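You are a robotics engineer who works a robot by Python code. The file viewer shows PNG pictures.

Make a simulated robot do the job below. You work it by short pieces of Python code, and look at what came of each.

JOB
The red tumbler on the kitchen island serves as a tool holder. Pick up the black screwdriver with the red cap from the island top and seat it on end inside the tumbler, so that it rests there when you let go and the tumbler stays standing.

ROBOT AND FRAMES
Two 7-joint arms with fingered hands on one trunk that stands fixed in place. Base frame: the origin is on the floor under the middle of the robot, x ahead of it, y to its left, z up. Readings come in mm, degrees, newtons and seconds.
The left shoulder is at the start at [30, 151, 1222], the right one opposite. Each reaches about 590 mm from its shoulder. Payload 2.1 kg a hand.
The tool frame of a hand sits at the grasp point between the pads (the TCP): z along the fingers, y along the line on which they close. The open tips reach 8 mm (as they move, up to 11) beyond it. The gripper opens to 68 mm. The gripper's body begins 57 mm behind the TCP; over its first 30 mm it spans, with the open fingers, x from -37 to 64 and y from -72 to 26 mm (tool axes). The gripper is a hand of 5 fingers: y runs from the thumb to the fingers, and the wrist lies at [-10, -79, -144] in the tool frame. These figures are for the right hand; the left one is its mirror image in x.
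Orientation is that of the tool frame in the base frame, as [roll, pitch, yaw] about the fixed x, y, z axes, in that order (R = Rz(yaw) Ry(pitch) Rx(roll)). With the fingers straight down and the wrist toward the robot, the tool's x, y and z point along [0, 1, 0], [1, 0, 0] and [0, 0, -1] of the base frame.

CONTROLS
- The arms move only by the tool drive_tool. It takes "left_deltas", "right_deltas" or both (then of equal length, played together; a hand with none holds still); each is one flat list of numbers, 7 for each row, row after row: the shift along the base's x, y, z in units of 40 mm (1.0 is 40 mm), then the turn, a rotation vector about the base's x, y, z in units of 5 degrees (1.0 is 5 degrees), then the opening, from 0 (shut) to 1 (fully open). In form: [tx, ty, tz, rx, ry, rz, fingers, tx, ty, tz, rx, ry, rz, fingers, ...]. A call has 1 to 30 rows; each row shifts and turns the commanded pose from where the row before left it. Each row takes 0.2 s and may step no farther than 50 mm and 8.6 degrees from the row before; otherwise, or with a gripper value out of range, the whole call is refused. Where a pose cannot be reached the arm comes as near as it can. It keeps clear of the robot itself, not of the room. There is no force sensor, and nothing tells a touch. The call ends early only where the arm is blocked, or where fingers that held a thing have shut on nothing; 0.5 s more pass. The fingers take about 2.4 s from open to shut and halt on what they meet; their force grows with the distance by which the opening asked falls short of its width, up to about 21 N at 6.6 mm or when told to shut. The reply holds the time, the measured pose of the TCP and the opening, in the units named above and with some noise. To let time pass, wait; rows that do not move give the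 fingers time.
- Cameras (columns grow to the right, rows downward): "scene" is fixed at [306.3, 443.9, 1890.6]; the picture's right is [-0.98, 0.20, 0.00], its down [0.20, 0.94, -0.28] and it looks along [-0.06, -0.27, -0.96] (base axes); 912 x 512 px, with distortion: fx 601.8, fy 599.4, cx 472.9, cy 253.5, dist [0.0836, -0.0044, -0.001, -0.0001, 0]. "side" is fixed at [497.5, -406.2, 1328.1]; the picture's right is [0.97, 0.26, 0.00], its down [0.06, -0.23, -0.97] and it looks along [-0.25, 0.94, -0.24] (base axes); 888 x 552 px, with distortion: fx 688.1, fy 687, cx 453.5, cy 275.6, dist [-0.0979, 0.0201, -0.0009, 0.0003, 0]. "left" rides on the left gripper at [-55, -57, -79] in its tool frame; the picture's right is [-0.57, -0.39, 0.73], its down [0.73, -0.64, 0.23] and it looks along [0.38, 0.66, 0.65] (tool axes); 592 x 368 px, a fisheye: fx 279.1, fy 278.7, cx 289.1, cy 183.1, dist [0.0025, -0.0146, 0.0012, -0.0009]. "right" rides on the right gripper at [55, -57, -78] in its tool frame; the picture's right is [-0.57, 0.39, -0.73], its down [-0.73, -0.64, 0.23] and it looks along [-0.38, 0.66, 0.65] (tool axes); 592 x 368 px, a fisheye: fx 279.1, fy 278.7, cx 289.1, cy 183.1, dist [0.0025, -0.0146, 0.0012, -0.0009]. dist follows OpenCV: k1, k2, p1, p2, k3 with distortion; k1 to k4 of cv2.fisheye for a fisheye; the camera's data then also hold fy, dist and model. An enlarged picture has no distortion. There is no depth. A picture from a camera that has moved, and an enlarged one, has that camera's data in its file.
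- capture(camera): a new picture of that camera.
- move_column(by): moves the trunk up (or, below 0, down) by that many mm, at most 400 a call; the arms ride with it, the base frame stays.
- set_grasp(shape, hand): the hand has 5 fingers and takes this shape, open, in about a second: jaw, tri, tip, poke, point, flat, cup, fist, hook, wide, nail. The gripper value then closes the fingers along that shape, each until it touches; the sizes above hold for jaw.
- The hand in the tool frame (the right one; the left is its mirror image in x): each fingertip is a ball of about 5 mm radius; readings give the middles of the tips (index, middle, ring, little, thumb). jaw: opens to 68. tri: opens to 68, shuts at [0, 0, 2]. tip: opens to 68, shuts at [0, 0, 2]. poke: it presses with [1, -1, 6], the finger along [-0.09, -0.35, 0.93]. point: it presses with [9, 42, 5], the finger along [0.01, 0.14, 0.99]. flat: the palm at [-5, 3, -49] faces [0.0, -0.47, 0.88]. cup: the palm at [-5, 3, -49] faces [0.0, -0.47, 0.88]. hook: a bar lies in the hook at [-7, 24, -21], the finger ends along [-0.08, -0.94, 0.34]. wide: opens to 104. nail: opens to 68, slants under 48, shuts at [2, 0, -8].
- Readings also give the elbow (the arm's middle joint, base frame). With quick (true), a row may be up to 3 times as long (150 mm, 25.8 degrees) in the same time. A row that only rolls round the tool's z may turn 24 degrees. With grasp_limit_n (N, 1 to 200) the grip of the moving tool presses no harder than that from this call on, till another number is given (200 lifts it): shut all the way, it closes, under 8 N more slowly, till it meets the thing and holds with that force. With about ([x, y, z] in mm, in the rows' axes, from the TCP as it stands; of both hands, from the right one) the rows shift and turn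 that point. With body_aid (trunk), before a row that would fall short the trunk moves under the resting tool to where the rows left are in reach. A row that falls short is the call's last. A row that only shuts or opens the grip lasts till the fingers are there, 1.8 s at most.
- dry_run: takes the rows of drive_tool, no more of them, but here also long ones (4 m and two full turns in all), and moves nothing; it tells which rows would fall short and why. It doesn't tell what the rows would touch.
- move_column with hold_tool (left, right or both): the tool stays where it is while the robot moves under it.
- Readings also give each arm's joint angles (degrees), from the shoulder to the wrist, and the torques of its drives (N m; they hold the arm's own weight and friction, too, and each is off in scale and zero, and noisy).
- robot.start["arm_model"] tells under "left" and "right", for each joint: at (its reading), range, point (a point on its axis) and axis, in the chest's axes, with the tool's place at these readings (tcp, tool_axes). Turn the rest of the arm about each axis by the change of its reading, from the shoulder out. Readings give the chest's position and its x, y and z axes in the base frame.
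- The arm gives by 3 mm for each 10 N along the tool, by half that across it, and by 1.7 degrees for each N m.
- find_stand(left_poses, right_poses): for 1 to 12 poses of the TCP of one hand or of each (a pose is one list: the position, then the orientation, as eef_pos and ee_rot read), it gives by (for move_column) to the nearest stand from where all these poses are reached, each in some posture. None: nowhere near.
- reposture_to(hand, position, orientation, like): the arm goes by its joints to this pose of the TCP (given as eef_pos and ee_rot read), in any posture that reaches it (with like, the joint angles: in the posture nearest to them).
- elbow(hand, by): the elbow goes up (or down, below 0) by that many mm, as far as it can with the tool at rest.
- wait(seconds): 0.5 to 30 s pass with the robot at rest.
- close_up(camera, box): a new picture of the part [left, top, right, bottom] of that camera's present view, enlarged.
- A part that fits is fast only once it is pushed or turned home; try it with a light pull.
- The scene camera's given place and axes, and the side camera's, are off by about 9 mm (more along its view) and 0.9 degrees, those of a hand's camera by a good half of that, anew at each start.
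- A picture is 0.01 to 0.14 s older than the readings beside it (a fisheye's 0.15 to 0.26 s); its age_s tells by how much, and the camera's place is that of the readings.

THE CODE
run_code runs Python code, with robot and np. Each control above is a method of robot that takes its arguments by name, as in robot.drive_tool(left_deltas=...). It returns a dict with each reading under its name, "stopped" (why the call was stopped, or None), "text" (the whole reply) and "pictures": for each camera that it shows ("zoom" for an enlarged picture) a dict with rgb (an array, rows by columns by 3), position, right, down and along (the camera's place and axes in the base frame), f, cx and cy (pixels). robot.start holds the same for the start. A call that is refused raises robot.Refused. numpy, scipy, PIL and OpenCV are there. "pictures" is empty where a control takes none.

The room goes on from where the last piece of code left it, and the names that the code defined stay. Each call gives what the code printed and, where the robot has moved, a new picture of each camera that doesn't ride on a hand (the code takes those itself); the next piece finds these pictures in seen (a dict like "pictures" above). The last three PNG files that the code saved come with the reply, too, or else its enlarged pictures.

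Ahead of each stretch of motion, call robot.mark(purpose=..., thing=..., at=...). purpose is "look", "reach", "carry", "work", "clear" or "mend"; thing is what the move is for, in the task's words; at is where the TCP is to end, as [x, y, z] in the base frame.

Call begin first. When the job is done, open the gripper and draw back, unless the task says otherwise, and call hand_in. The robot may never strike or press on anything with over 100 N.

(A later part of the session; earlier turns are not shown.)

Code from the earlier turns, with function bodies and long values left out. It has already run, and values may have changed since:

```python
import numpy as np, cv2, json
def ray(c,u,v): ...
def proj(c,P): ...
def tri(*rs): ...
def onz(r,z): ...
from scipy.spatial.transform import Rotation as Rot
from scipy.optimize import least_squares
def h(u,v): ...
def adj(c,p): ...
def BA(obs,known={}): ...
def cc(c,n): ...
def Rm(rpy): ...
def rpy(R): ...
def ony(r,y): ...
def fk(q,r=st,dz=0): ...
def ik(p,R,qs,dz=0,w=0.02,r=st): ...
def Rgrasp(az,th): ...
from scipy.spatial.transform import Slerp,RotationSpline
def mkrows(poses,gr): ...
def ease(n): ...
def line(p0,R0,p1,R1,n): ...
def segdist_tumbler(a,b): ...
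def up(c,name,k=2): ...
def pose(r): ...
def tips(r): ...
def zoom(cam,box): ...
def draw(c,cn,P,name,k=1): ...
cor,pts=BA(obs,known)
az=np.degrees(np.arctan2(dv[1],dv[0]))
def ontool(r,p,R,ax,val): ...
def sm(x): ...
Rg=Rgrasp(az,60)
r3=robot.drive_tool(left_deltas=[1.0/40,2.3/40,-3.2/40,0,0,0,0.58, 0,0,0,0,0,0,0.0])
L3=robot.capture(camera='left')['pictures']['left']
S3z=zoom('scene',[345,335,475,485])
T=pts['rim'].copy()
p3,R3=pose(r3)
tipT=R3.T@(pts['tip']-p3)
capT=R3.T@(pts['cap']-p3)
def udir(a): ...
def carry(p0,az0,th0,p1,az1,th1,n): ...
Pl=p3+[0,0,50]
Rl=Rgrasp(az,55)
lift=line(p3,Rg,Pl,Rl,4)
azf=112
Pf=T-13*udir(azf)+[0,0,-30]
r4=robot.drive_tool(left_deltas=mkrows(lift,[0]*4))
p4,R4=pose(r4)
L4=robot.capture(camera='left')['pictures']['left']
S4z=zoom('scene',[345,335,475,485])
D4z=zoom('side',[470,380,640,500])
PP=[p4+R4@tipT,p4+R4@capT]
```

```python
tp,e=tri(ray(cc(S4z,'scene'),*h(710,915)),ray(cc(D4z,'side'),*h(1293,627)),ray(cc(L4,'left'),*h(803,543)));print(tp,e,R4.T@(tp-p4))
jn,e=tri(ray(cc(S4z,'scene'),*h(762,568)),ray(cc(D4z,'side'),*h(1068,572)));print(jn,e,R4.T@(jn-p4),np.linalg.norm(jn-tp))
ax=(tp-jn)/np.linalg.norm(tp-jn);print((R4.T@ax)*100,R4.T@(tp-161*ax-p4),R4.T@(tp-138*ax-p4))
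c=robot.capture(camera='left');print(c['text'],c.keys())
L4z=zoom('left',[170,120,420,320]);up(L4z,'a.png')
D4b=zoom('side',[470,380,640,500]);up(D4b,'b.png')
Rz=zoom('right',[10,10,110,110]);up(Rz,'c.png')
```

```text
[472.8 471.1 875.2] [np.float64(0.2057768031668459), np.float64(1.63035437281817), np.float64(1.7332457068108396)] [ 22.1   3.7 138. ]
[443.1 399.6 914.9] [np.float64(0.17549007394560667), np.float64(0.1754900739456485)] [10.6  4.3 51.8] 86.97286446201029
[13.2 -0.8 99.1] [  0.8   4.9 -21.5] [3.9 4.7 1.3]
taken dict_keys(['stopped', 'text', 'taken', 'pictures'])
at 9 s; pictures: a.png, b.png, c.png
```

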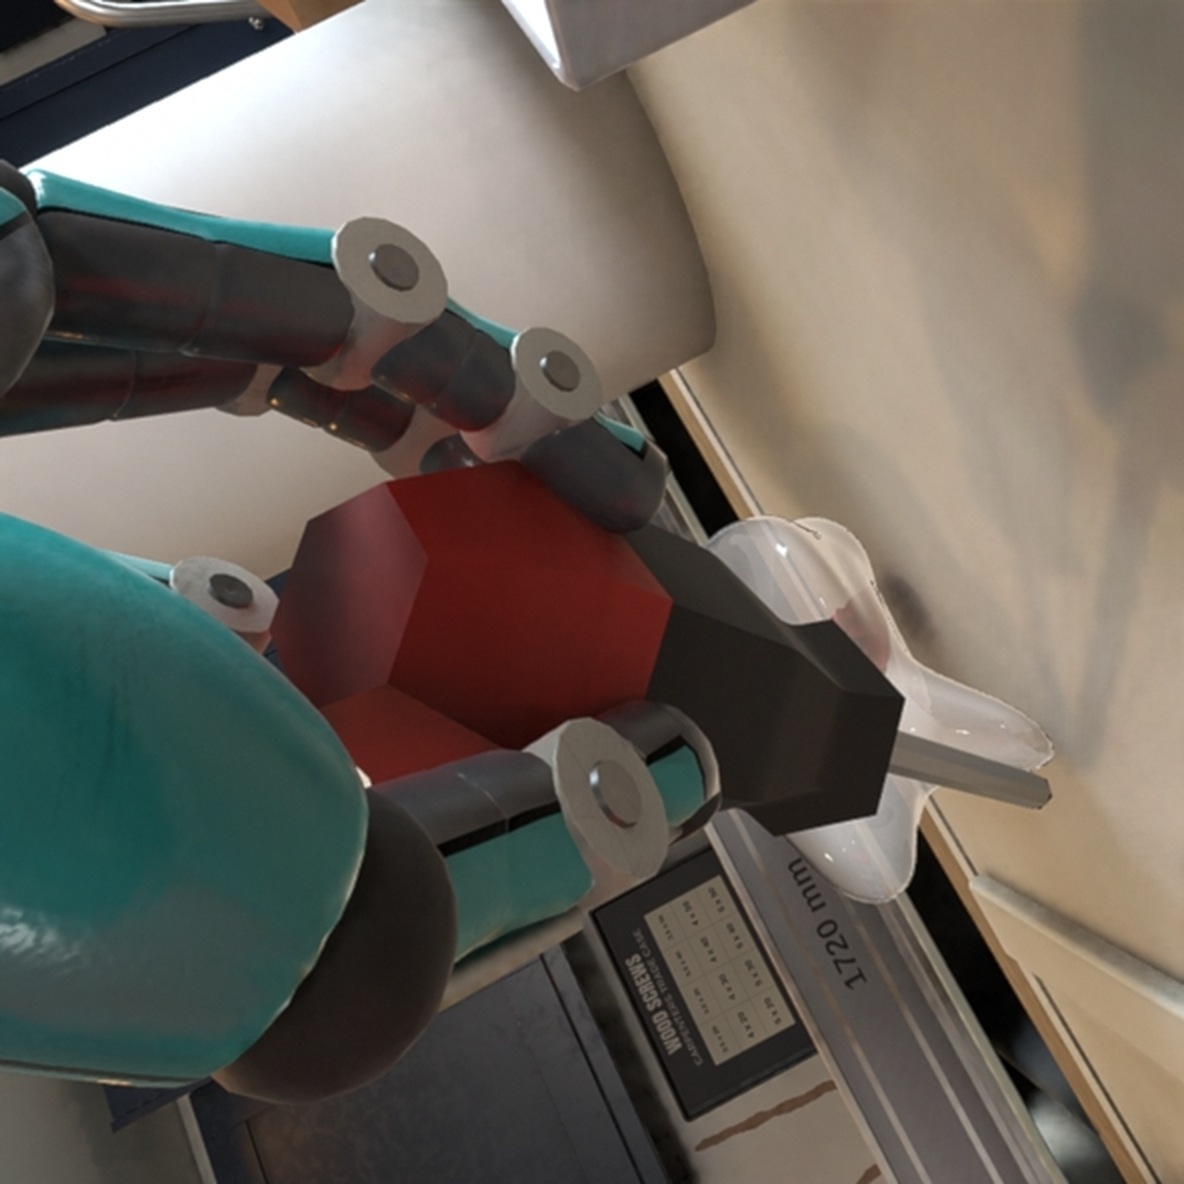

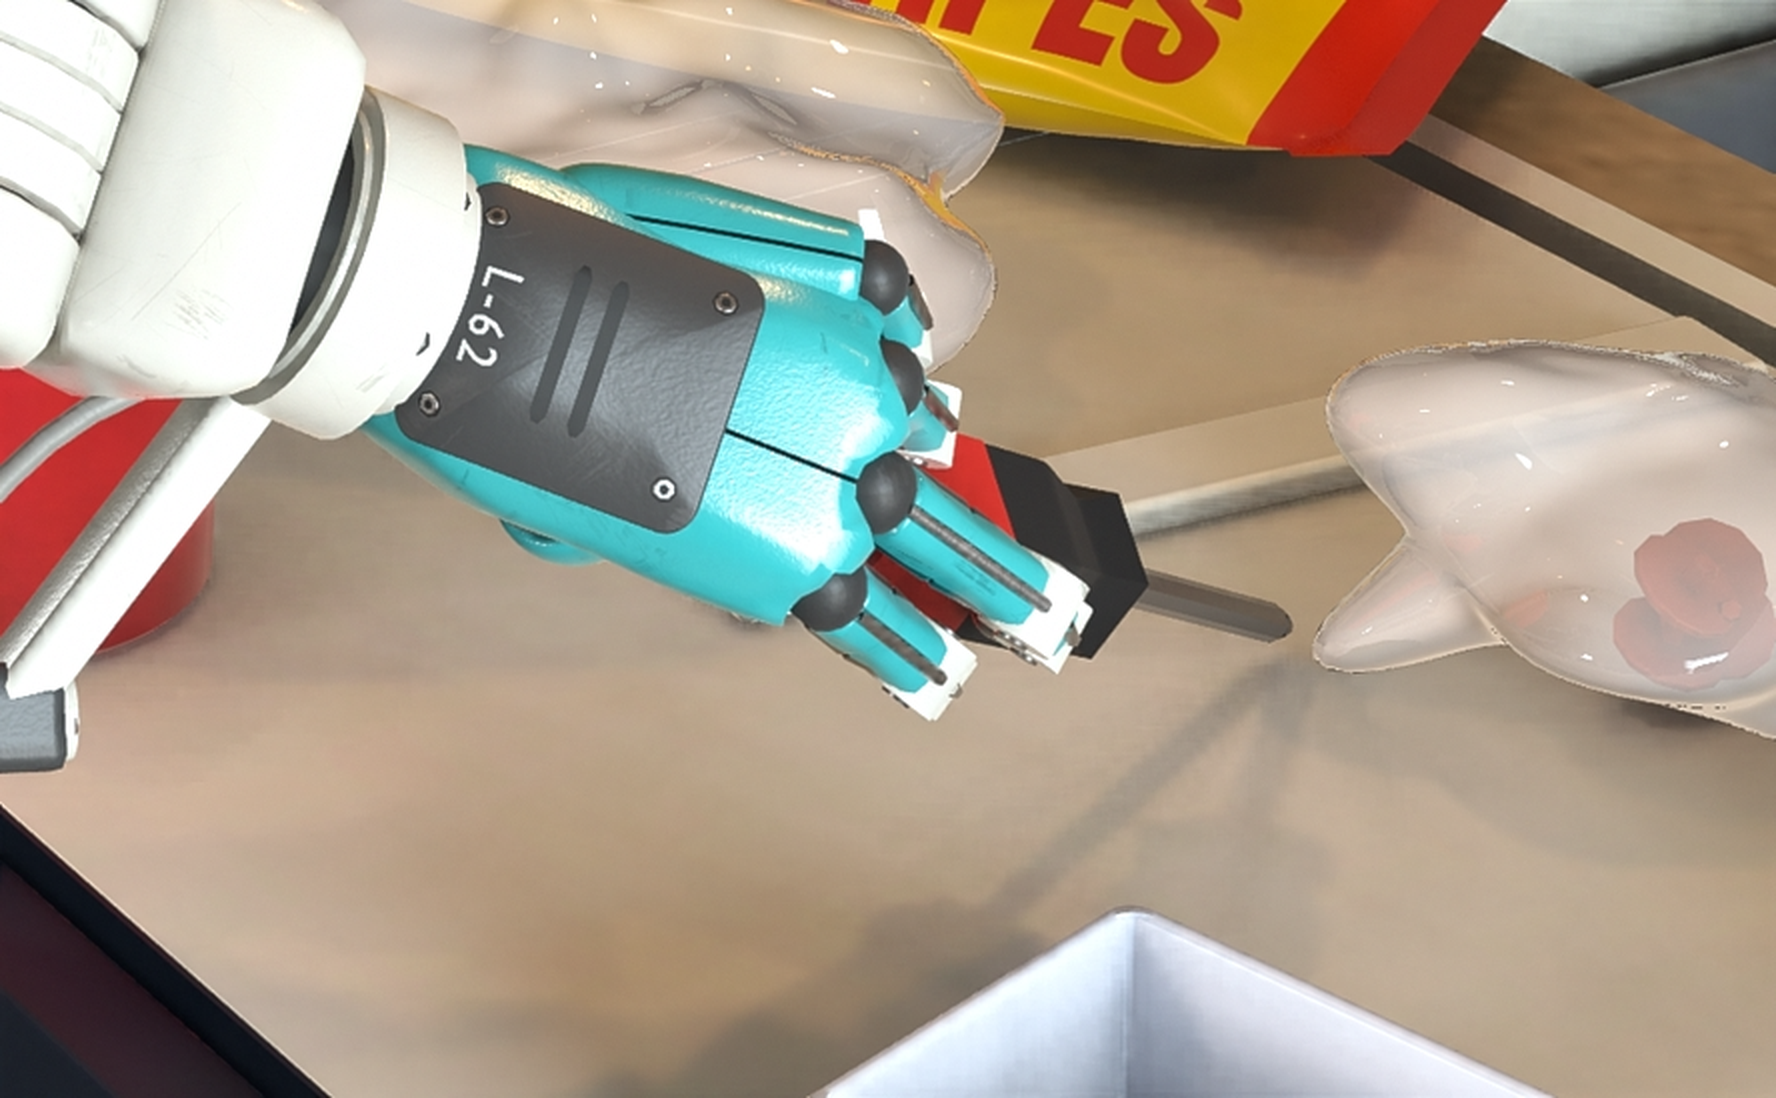

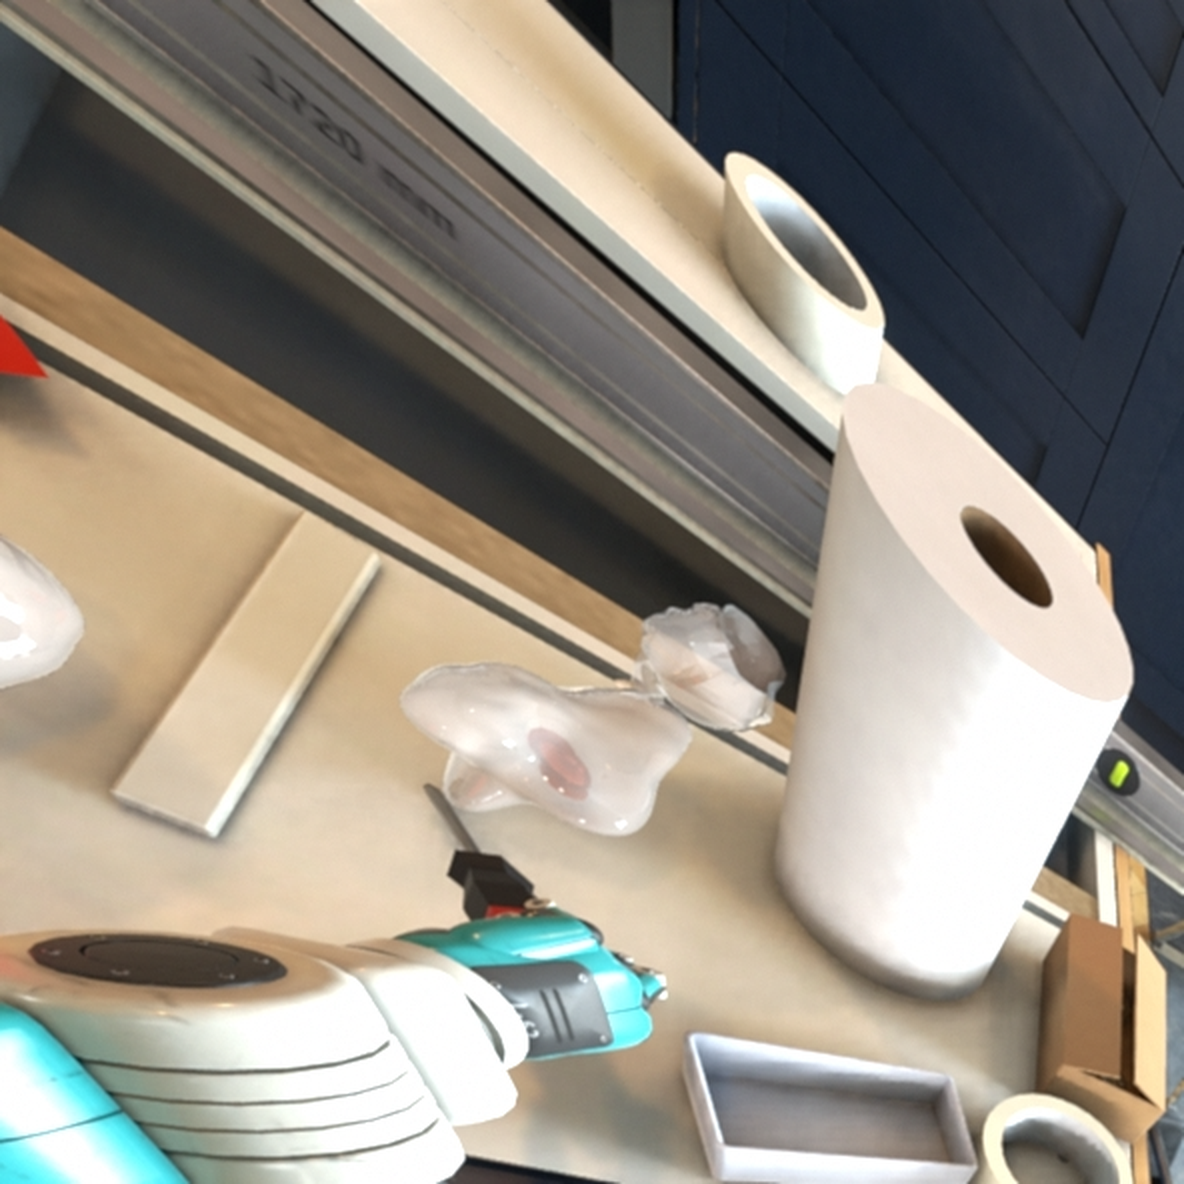

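```python
def hexpt(x,s,r,k):
    # x: cap(3), two direction slopes, roll ; tool frame ; k=0 corner toward +y, k=1 toward +x side
    a=np.array([x[3],x[4],1.]);a/=np.linalg.norm(a)
    e1=np.array([0,1.,0]);e1-=a*(a@e1);e1/=np.linalg.norm(e1);e2=np.cross(e1,a)
    t=np.radians(60*k+x[5]);return x[:3]+a*s+r*(np.cos(t)*e1+np.sin(t)*e2)
ob=[('scene',S4z,(710,915),161,0,0),('side',D4z,(1293,627),161,0,0),('left',L4z,(1051,796),161,0,0),
('scene',S4z,(703,561),72.7,13.4,0),('scene',S4z,(821,577),72.7,13.4,3),('scene',S4z,(752,388),23,15.3,1),('scene',S4z,(822,397),23,15.3,2),('scene',S4z,(723,358),23,15.3,0),
('side',D4z,(1146,578),72.7,13.4,0),('side',D4z,(1119,491),72.7,13.4,1),('side',D4z,(1090,657),72.7,13.4,-1),('side',D4z,(987,445),23,15.3,1),
('left',L4z,(672,600),23,15.3,-2),('left',L4z,(904,699),72.7,13.4,-2),('left',L4z,(877,812),72.7,13.4,3),('left',L4z,(832,620),72.7,13.4,-1),
('left',L4z,(427,555),0,9.6,-2),('left',L4z,(388,685),0,9.6,3),('left',L4z,(388,483),0,9.6,-1)]
def fitsd(ob,p,R,x0,wl=1):
    def f(x):
        r=[]
        for cn,c,uv,s,rad,k in ob:
            o,d=ray(cc(c,cn),*h(*uv));r+=list(np.cross(p+R@hexpt(x,s,rad,k)-o,d)*(wl if cn=='left' else 1))
        return r
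    s=least_squares(f,x0);print(np.linalg.norm(s.fun.reshape(-1,3),axis=1));return s.x
for wl in (1,0.01):
    x=fitsd(ob,p4,R4,np.array([1,5,-21,.13,0,0.]),wl)
    print(x[:3],np.degrees(np.arctan(x[3:5])),x[5],'axis at grip',hexpt(x,23,0,0),'tip',hexpt(x,161,0,0),(p4+R4@hexpt(x,161,0,0)))
    a=hexpt(x,1,0,0)-x[:3]
    for t in np.array(r4['left_fingertips']):
        v=t-x[:3];s=v@a;w=v-a*s;print('   s',round(s,1),'r',round(np.linalg.norm(w),1),'ang',round(np.degrees(np.arctan2(w[0],w[1]))))
draw(L4z,'left',tips(r4),'a.png',2)
S4b=zoom('scene',[365,345,435,415]);draw(S4b,'scene',tips(r4),'b.png',2)
```

```text
[0.9 1.9 2.1 0.3 0.4 0.4 0.3 0.8 0.6 0.4 0.7 0.7 0.2 0.6 0.5 0.9 0.4 0.2 0.2]
[  3.1   3.8 -21.2] [ 6.9 -0.2] 5.496739722508964 axis at grip [5.8 3.8 1.7] tip [ 22.4   3.4 138.7] [472.8 471.8 875.1]
   s 21.0 r 13.4 ang -76
   s 23.3 r 16.0 ang -18
   s -20.0 r 17.1 ang 113
   s -21.8 r 25.4 ang 110
   s 22.4 r 15.2 ang -174
[0.2 0.3 0.  0.3 0.3 0.  0.3 0.6 0.9 0.2 0.6 0.7 0.  0.  0.  0.  0.  0.  0. ]
[  3.2   3.8 -20.9] [6.3 0. ] 6.519127379037056 axis at grip [5.7 3.8 1.9] tip [ 20.9   3.9 139.1] [473.  471.2 873.6]
   s 20.9 r 13.3 ang -76
   s 23.1 r 15.9 ang -18
   s -20.4 r 16.8 ang 114
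   s -22.3 r 25.1 ang 110
   s 22.1 r 15.3 ang -175
a.png [[604.0, 524.0], [518.0, 498.0], [-1.0, 759.0], [-89.0, 854.0], [613.0, 776.0]]
b.png [[806.0, 555.0], [675.0, 585.0], [896.0, 318.0], [900.0, 336.0], [953.0, 646.0]]
at 9 s; pictures: a.png, b.png
```

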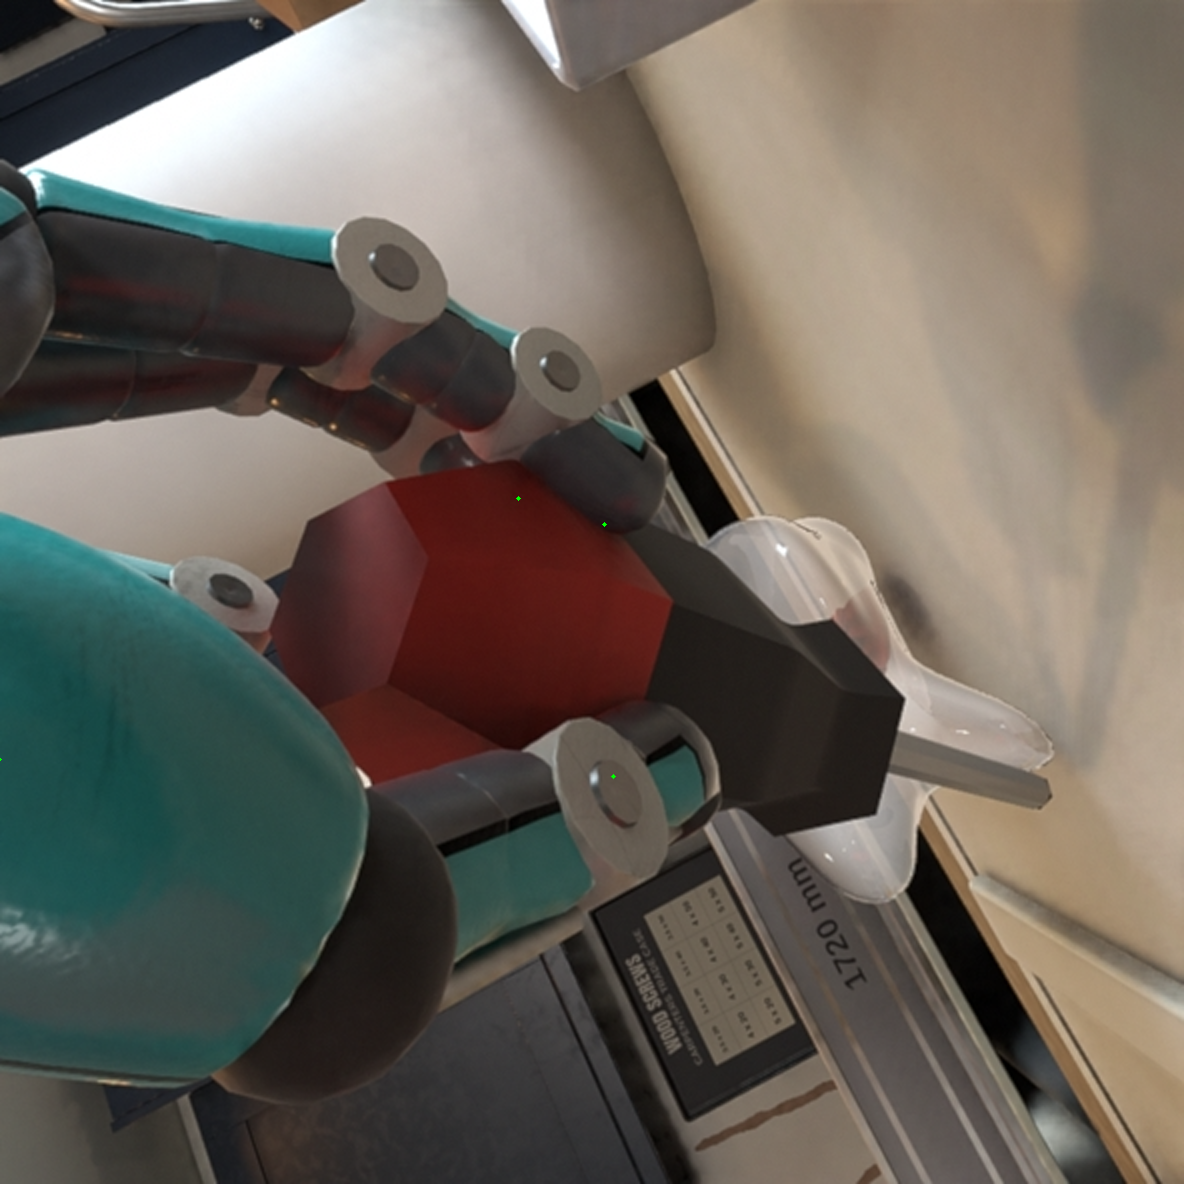

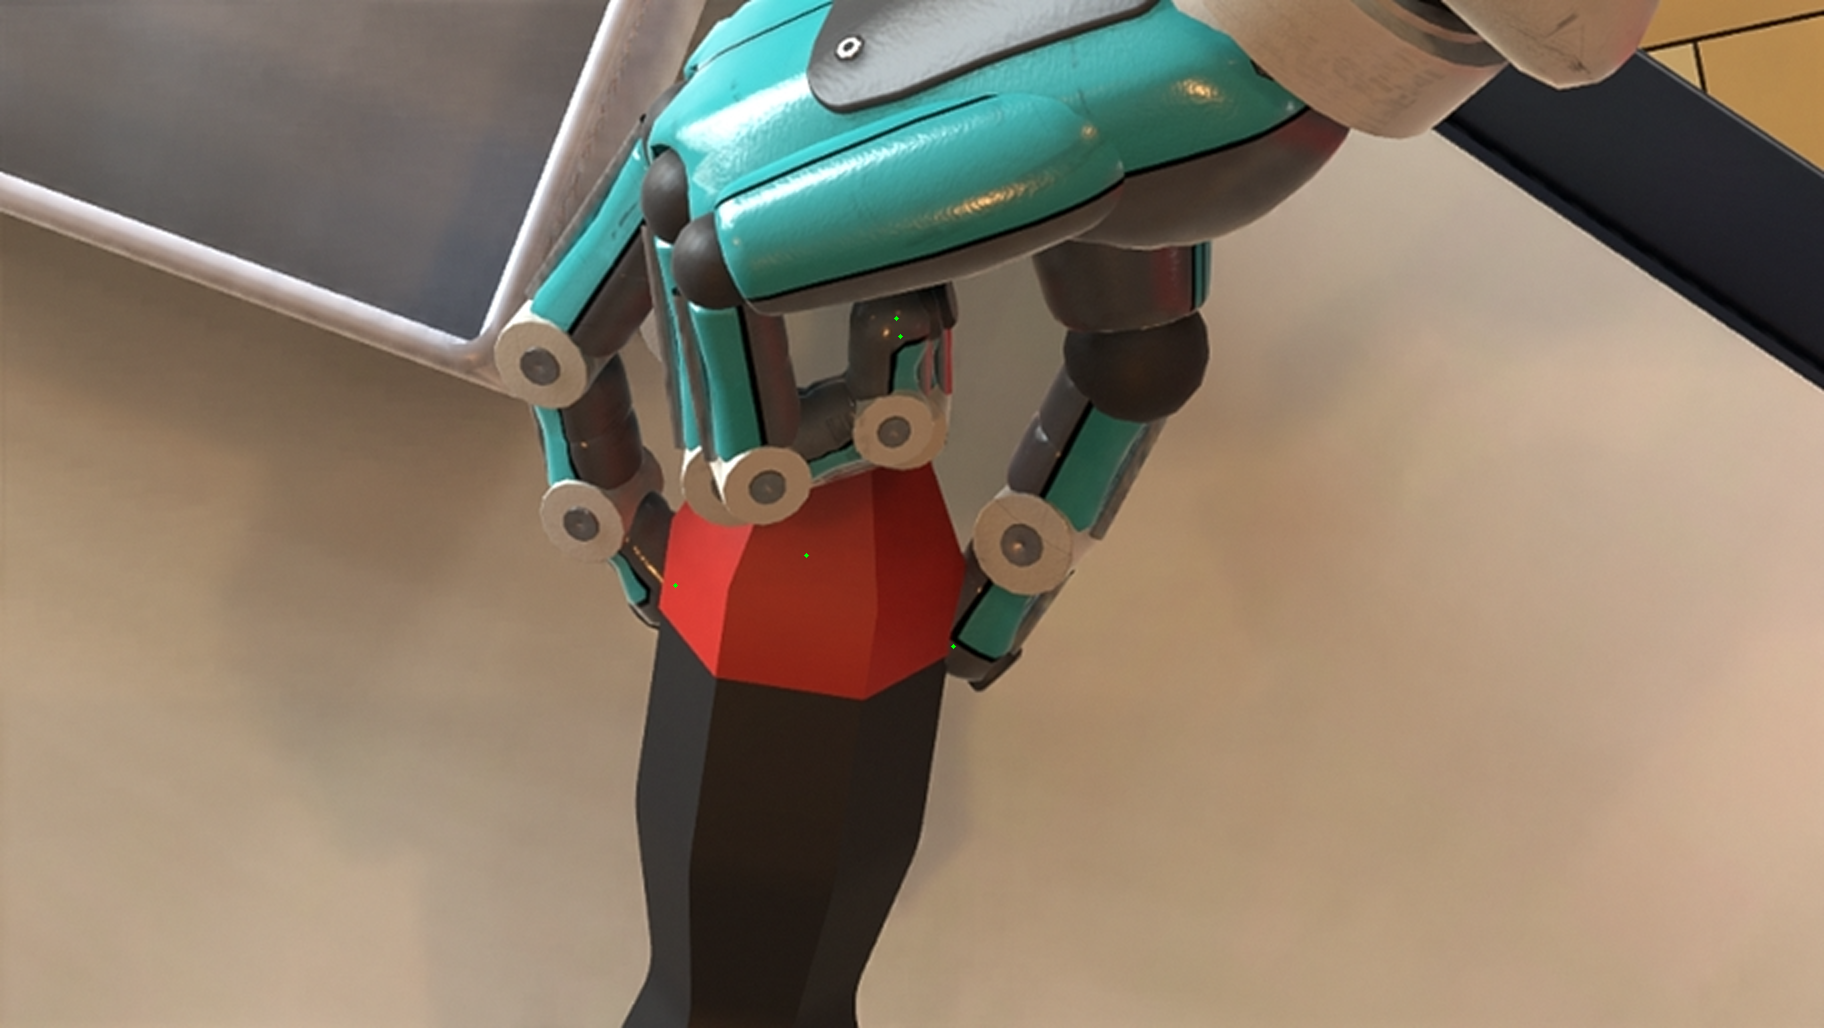

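```python
tipT=np.array([21.5,3.7,139.]);capT=np.array([3.1,3.8,-21.])
R5=Rgrasp(82,10);P5=np.array([405,378,1040.])
sl=Slerp([0,1],Rot.from_matrix([Rl,R5]))
t0=p4+Rl@tipT;t5=P5+R5@tipT
poses=[]
for s in ease(11):
    R=sl(min(s,1)).as_matrix();t=t0+(t5-t0)*s;t[2]=t0[2]+(t5[2]-t0[2])*s**0.8
    poses.append((t-R@tipT,R))
print(t0,t5,np.array([p for p,_ in poses]))
rows=mkrows(poses,[0]*11)
d=robot.dry_run(left_deltas=rows)['text'];print(d)
if d.startswith('every row'):
    r5=robot.drive_tool(left_deltas=rows);print(r5['text'])
    p5,R5m=pose(r5)
    L5z=zoom('left',[170,120,420,320]);up(L5z,'a.png')
    D5z=zoom('side',[440,270,640,470]);draw(D5z,'side',[p5+R5m@tipT,p5+R5m@capT]+list(tips(r5)),'c.png',2)
```

```text
[473.2 471.1 873.7] [415.  422.4 906.8] [[ 420.1  356.6  935.8]
 [ 419.5  356.1  942.3]
 [ 418.4  355.5  952.2]
 [ 417.   355.3  964.4]
 [ 415.4  356.   978. ]
 [ 413.7  357.8  991.7]
 [ 412.   360.7 1004.6]
 [ 410.3  364.5 1016. ]
 [ 408.6  368.7 1025.4]
 [ 407.   372.7 1032.6]
 [ 405.7  376.  1037.4]
 [ 405.   378.  1040. ]]
every row is in reach
left fingertips at the last pose, as now bent (base frame): [[411.0, 369.0, 1035.0], [424.0, 377.0, 1035.0], [403.0, 386.0, 1083.0], [403.0, 393.0, 1087.0], [393.0, 383.0, 1037.0]]
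clock: 10.1
left_eef_pos: [417.1, 355.8, 951.0]
left_ee_rot: [178.5, -50.6, 69.7]
left_gripper_width: 0.0
left_shape: tri
left_fingertips: [[-5.6, 3.7, 3.2], [6.2, -0.7, 2.8], [16.2, -3.5, -35.8], [24.4, -6.3, -39.6], [-0.4, -0.8, 1.4]]
left_joint angles: [19.6, 45.0, -20.7, 82.6, 1.4, -41.1, -7.1]
left_joint torques: [3.75, 4.07, 2.29, 1.57, -0.11, 0.22, 0.0]
left_elbow: [102.0, 299.0, 1074.2]
right_eef_pos: [298.3, 38.7, 1293.4]
right_ee_rot: [-179.9, 0.2, 89.9]
right_gripper_width: 67.7
right_shape: jaw
right_fingertips: [[3.9, 38.0, 1.7], [-6.8, 38.3, 3.2], [-17.9, 39.6, -0.5], [-27.1, 35.9, -12.3], [0.2, -39.2, 1.1]]
right_joint angles: [133.1, 9.8, -79.2, 89.5, -86.4, 101.5, -99.6]
right_joint torques: [4.49, 0.7, 2.16, -1.83, -0.14, -0.04, 0.0]
right_elbow: [192.8, -166.1, 1370.2]
left joints allow a turn about the tool's z of: [90.0, -110.0]
trunk travel left (down, up): [-463.0, 441.0]
chest position: [13.8, 1.8, 1223.3]
chest axes: [[0.9989, -0.0001, -0.0461], [0.0, 1.0, -0.0017], [0.0461, 0.0017, 0.9989]]
stopped in row 3 (left hand): the held thing left the tool; the commanded pose is now the measured one
c.png [[1189.0, 962.0], [937.0, 837.0], [963.0, 907.0], [962.0, 851.0], [902.0, 751.0], [896.0, 707.0], [950.0, 878.0]]
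at 10 s; pictures: scene, side, a.png, c.png
```

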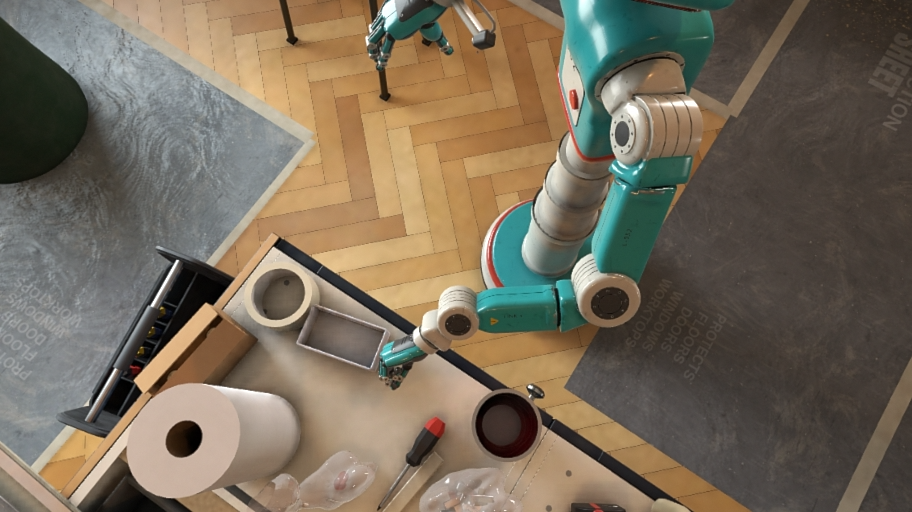

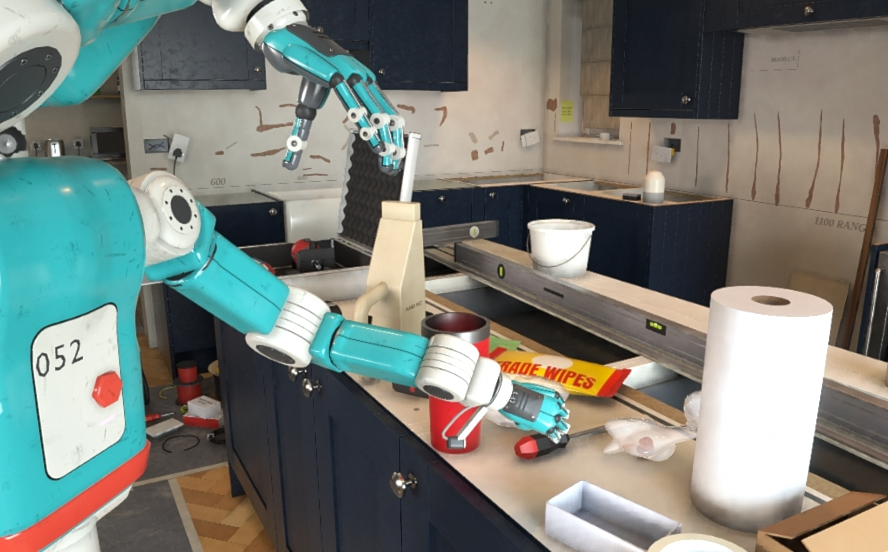

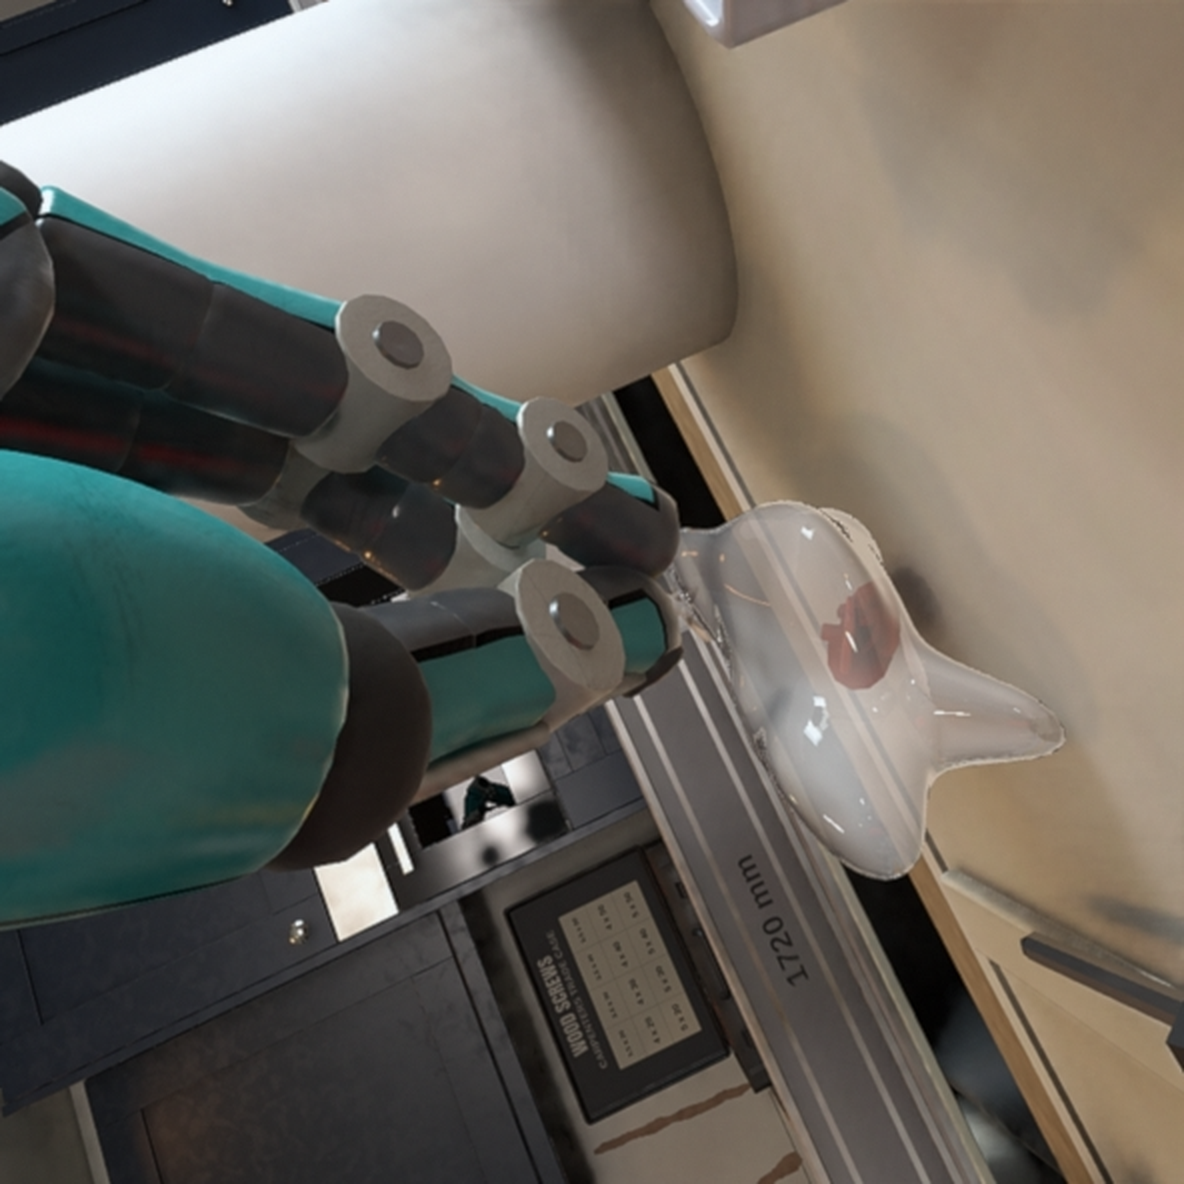

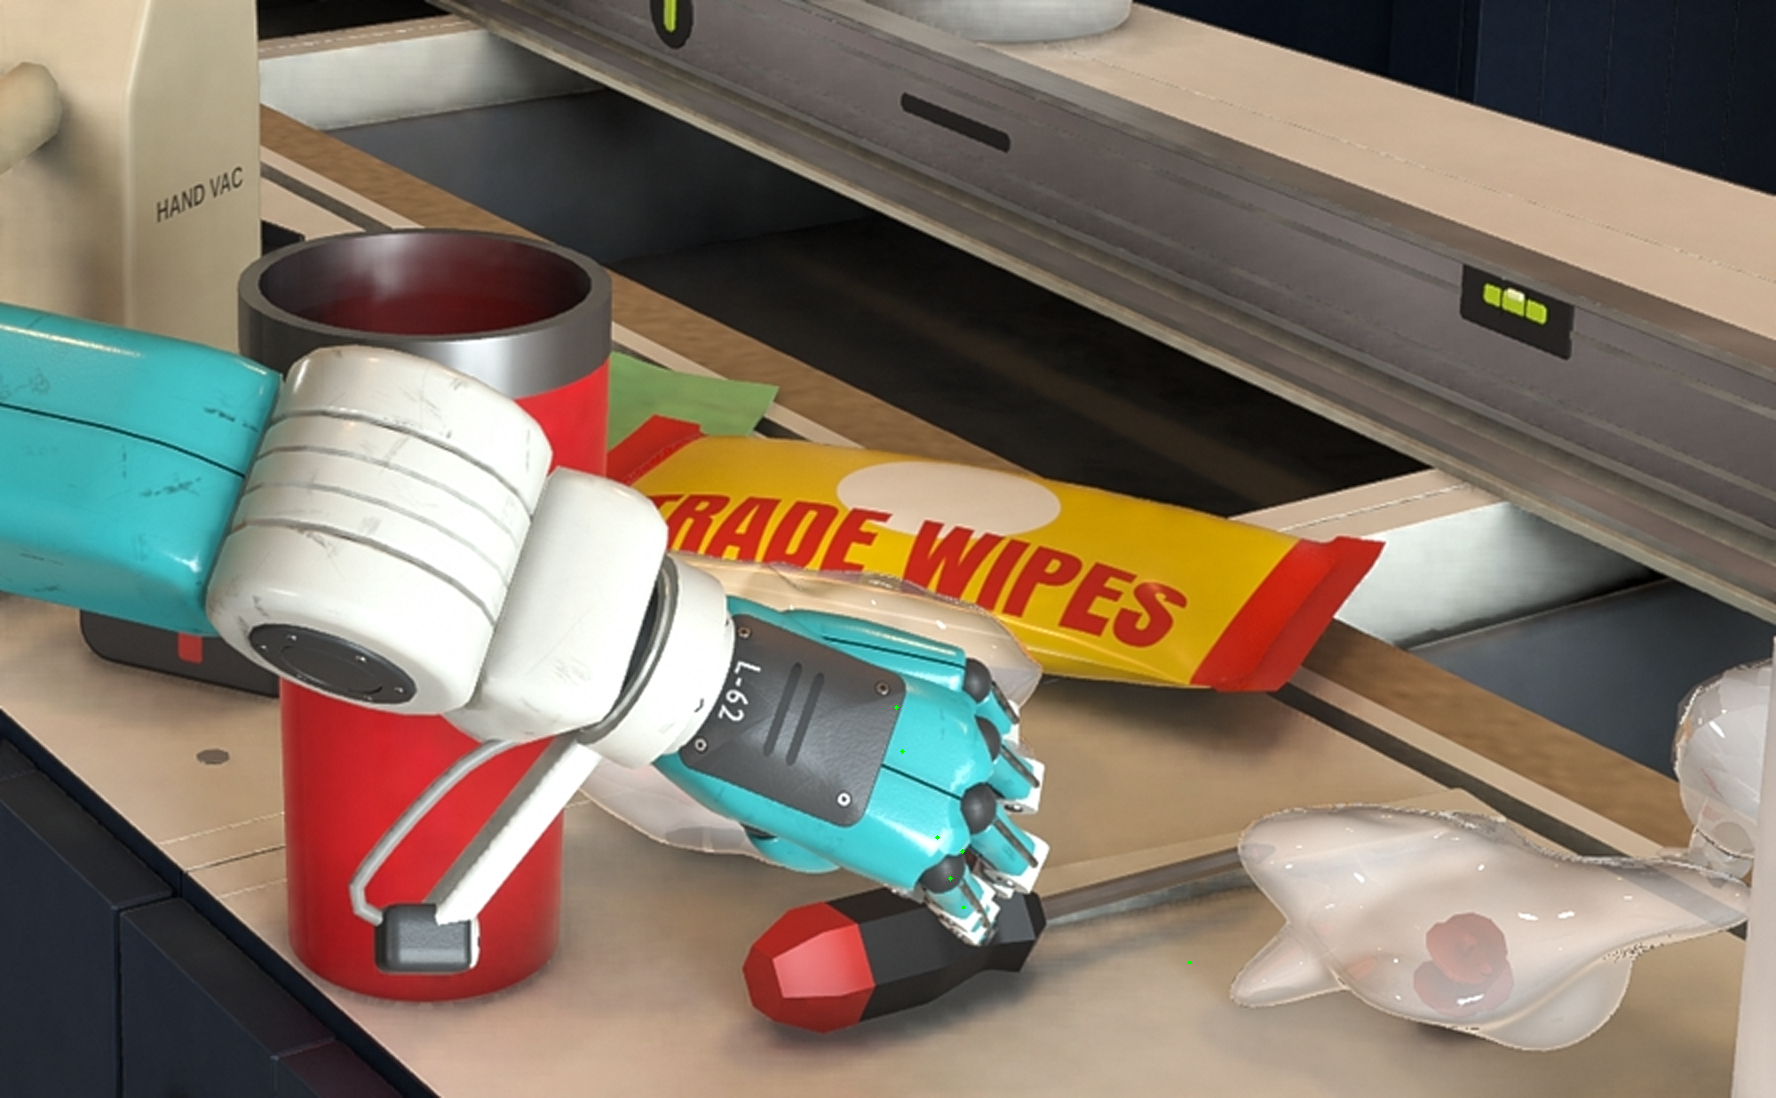

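```python
S6=zoom('scene',[355,405,490,512]);D6=zoom('side',[500,400,640,480]);L6=robot.capture(camera='left')['pictures']['left']
up(S6,'a.png');up(D6,'b.png');up(L6,'c.png')
```

```text
at 10 s; pictures: a.png, b.png, c.png
```

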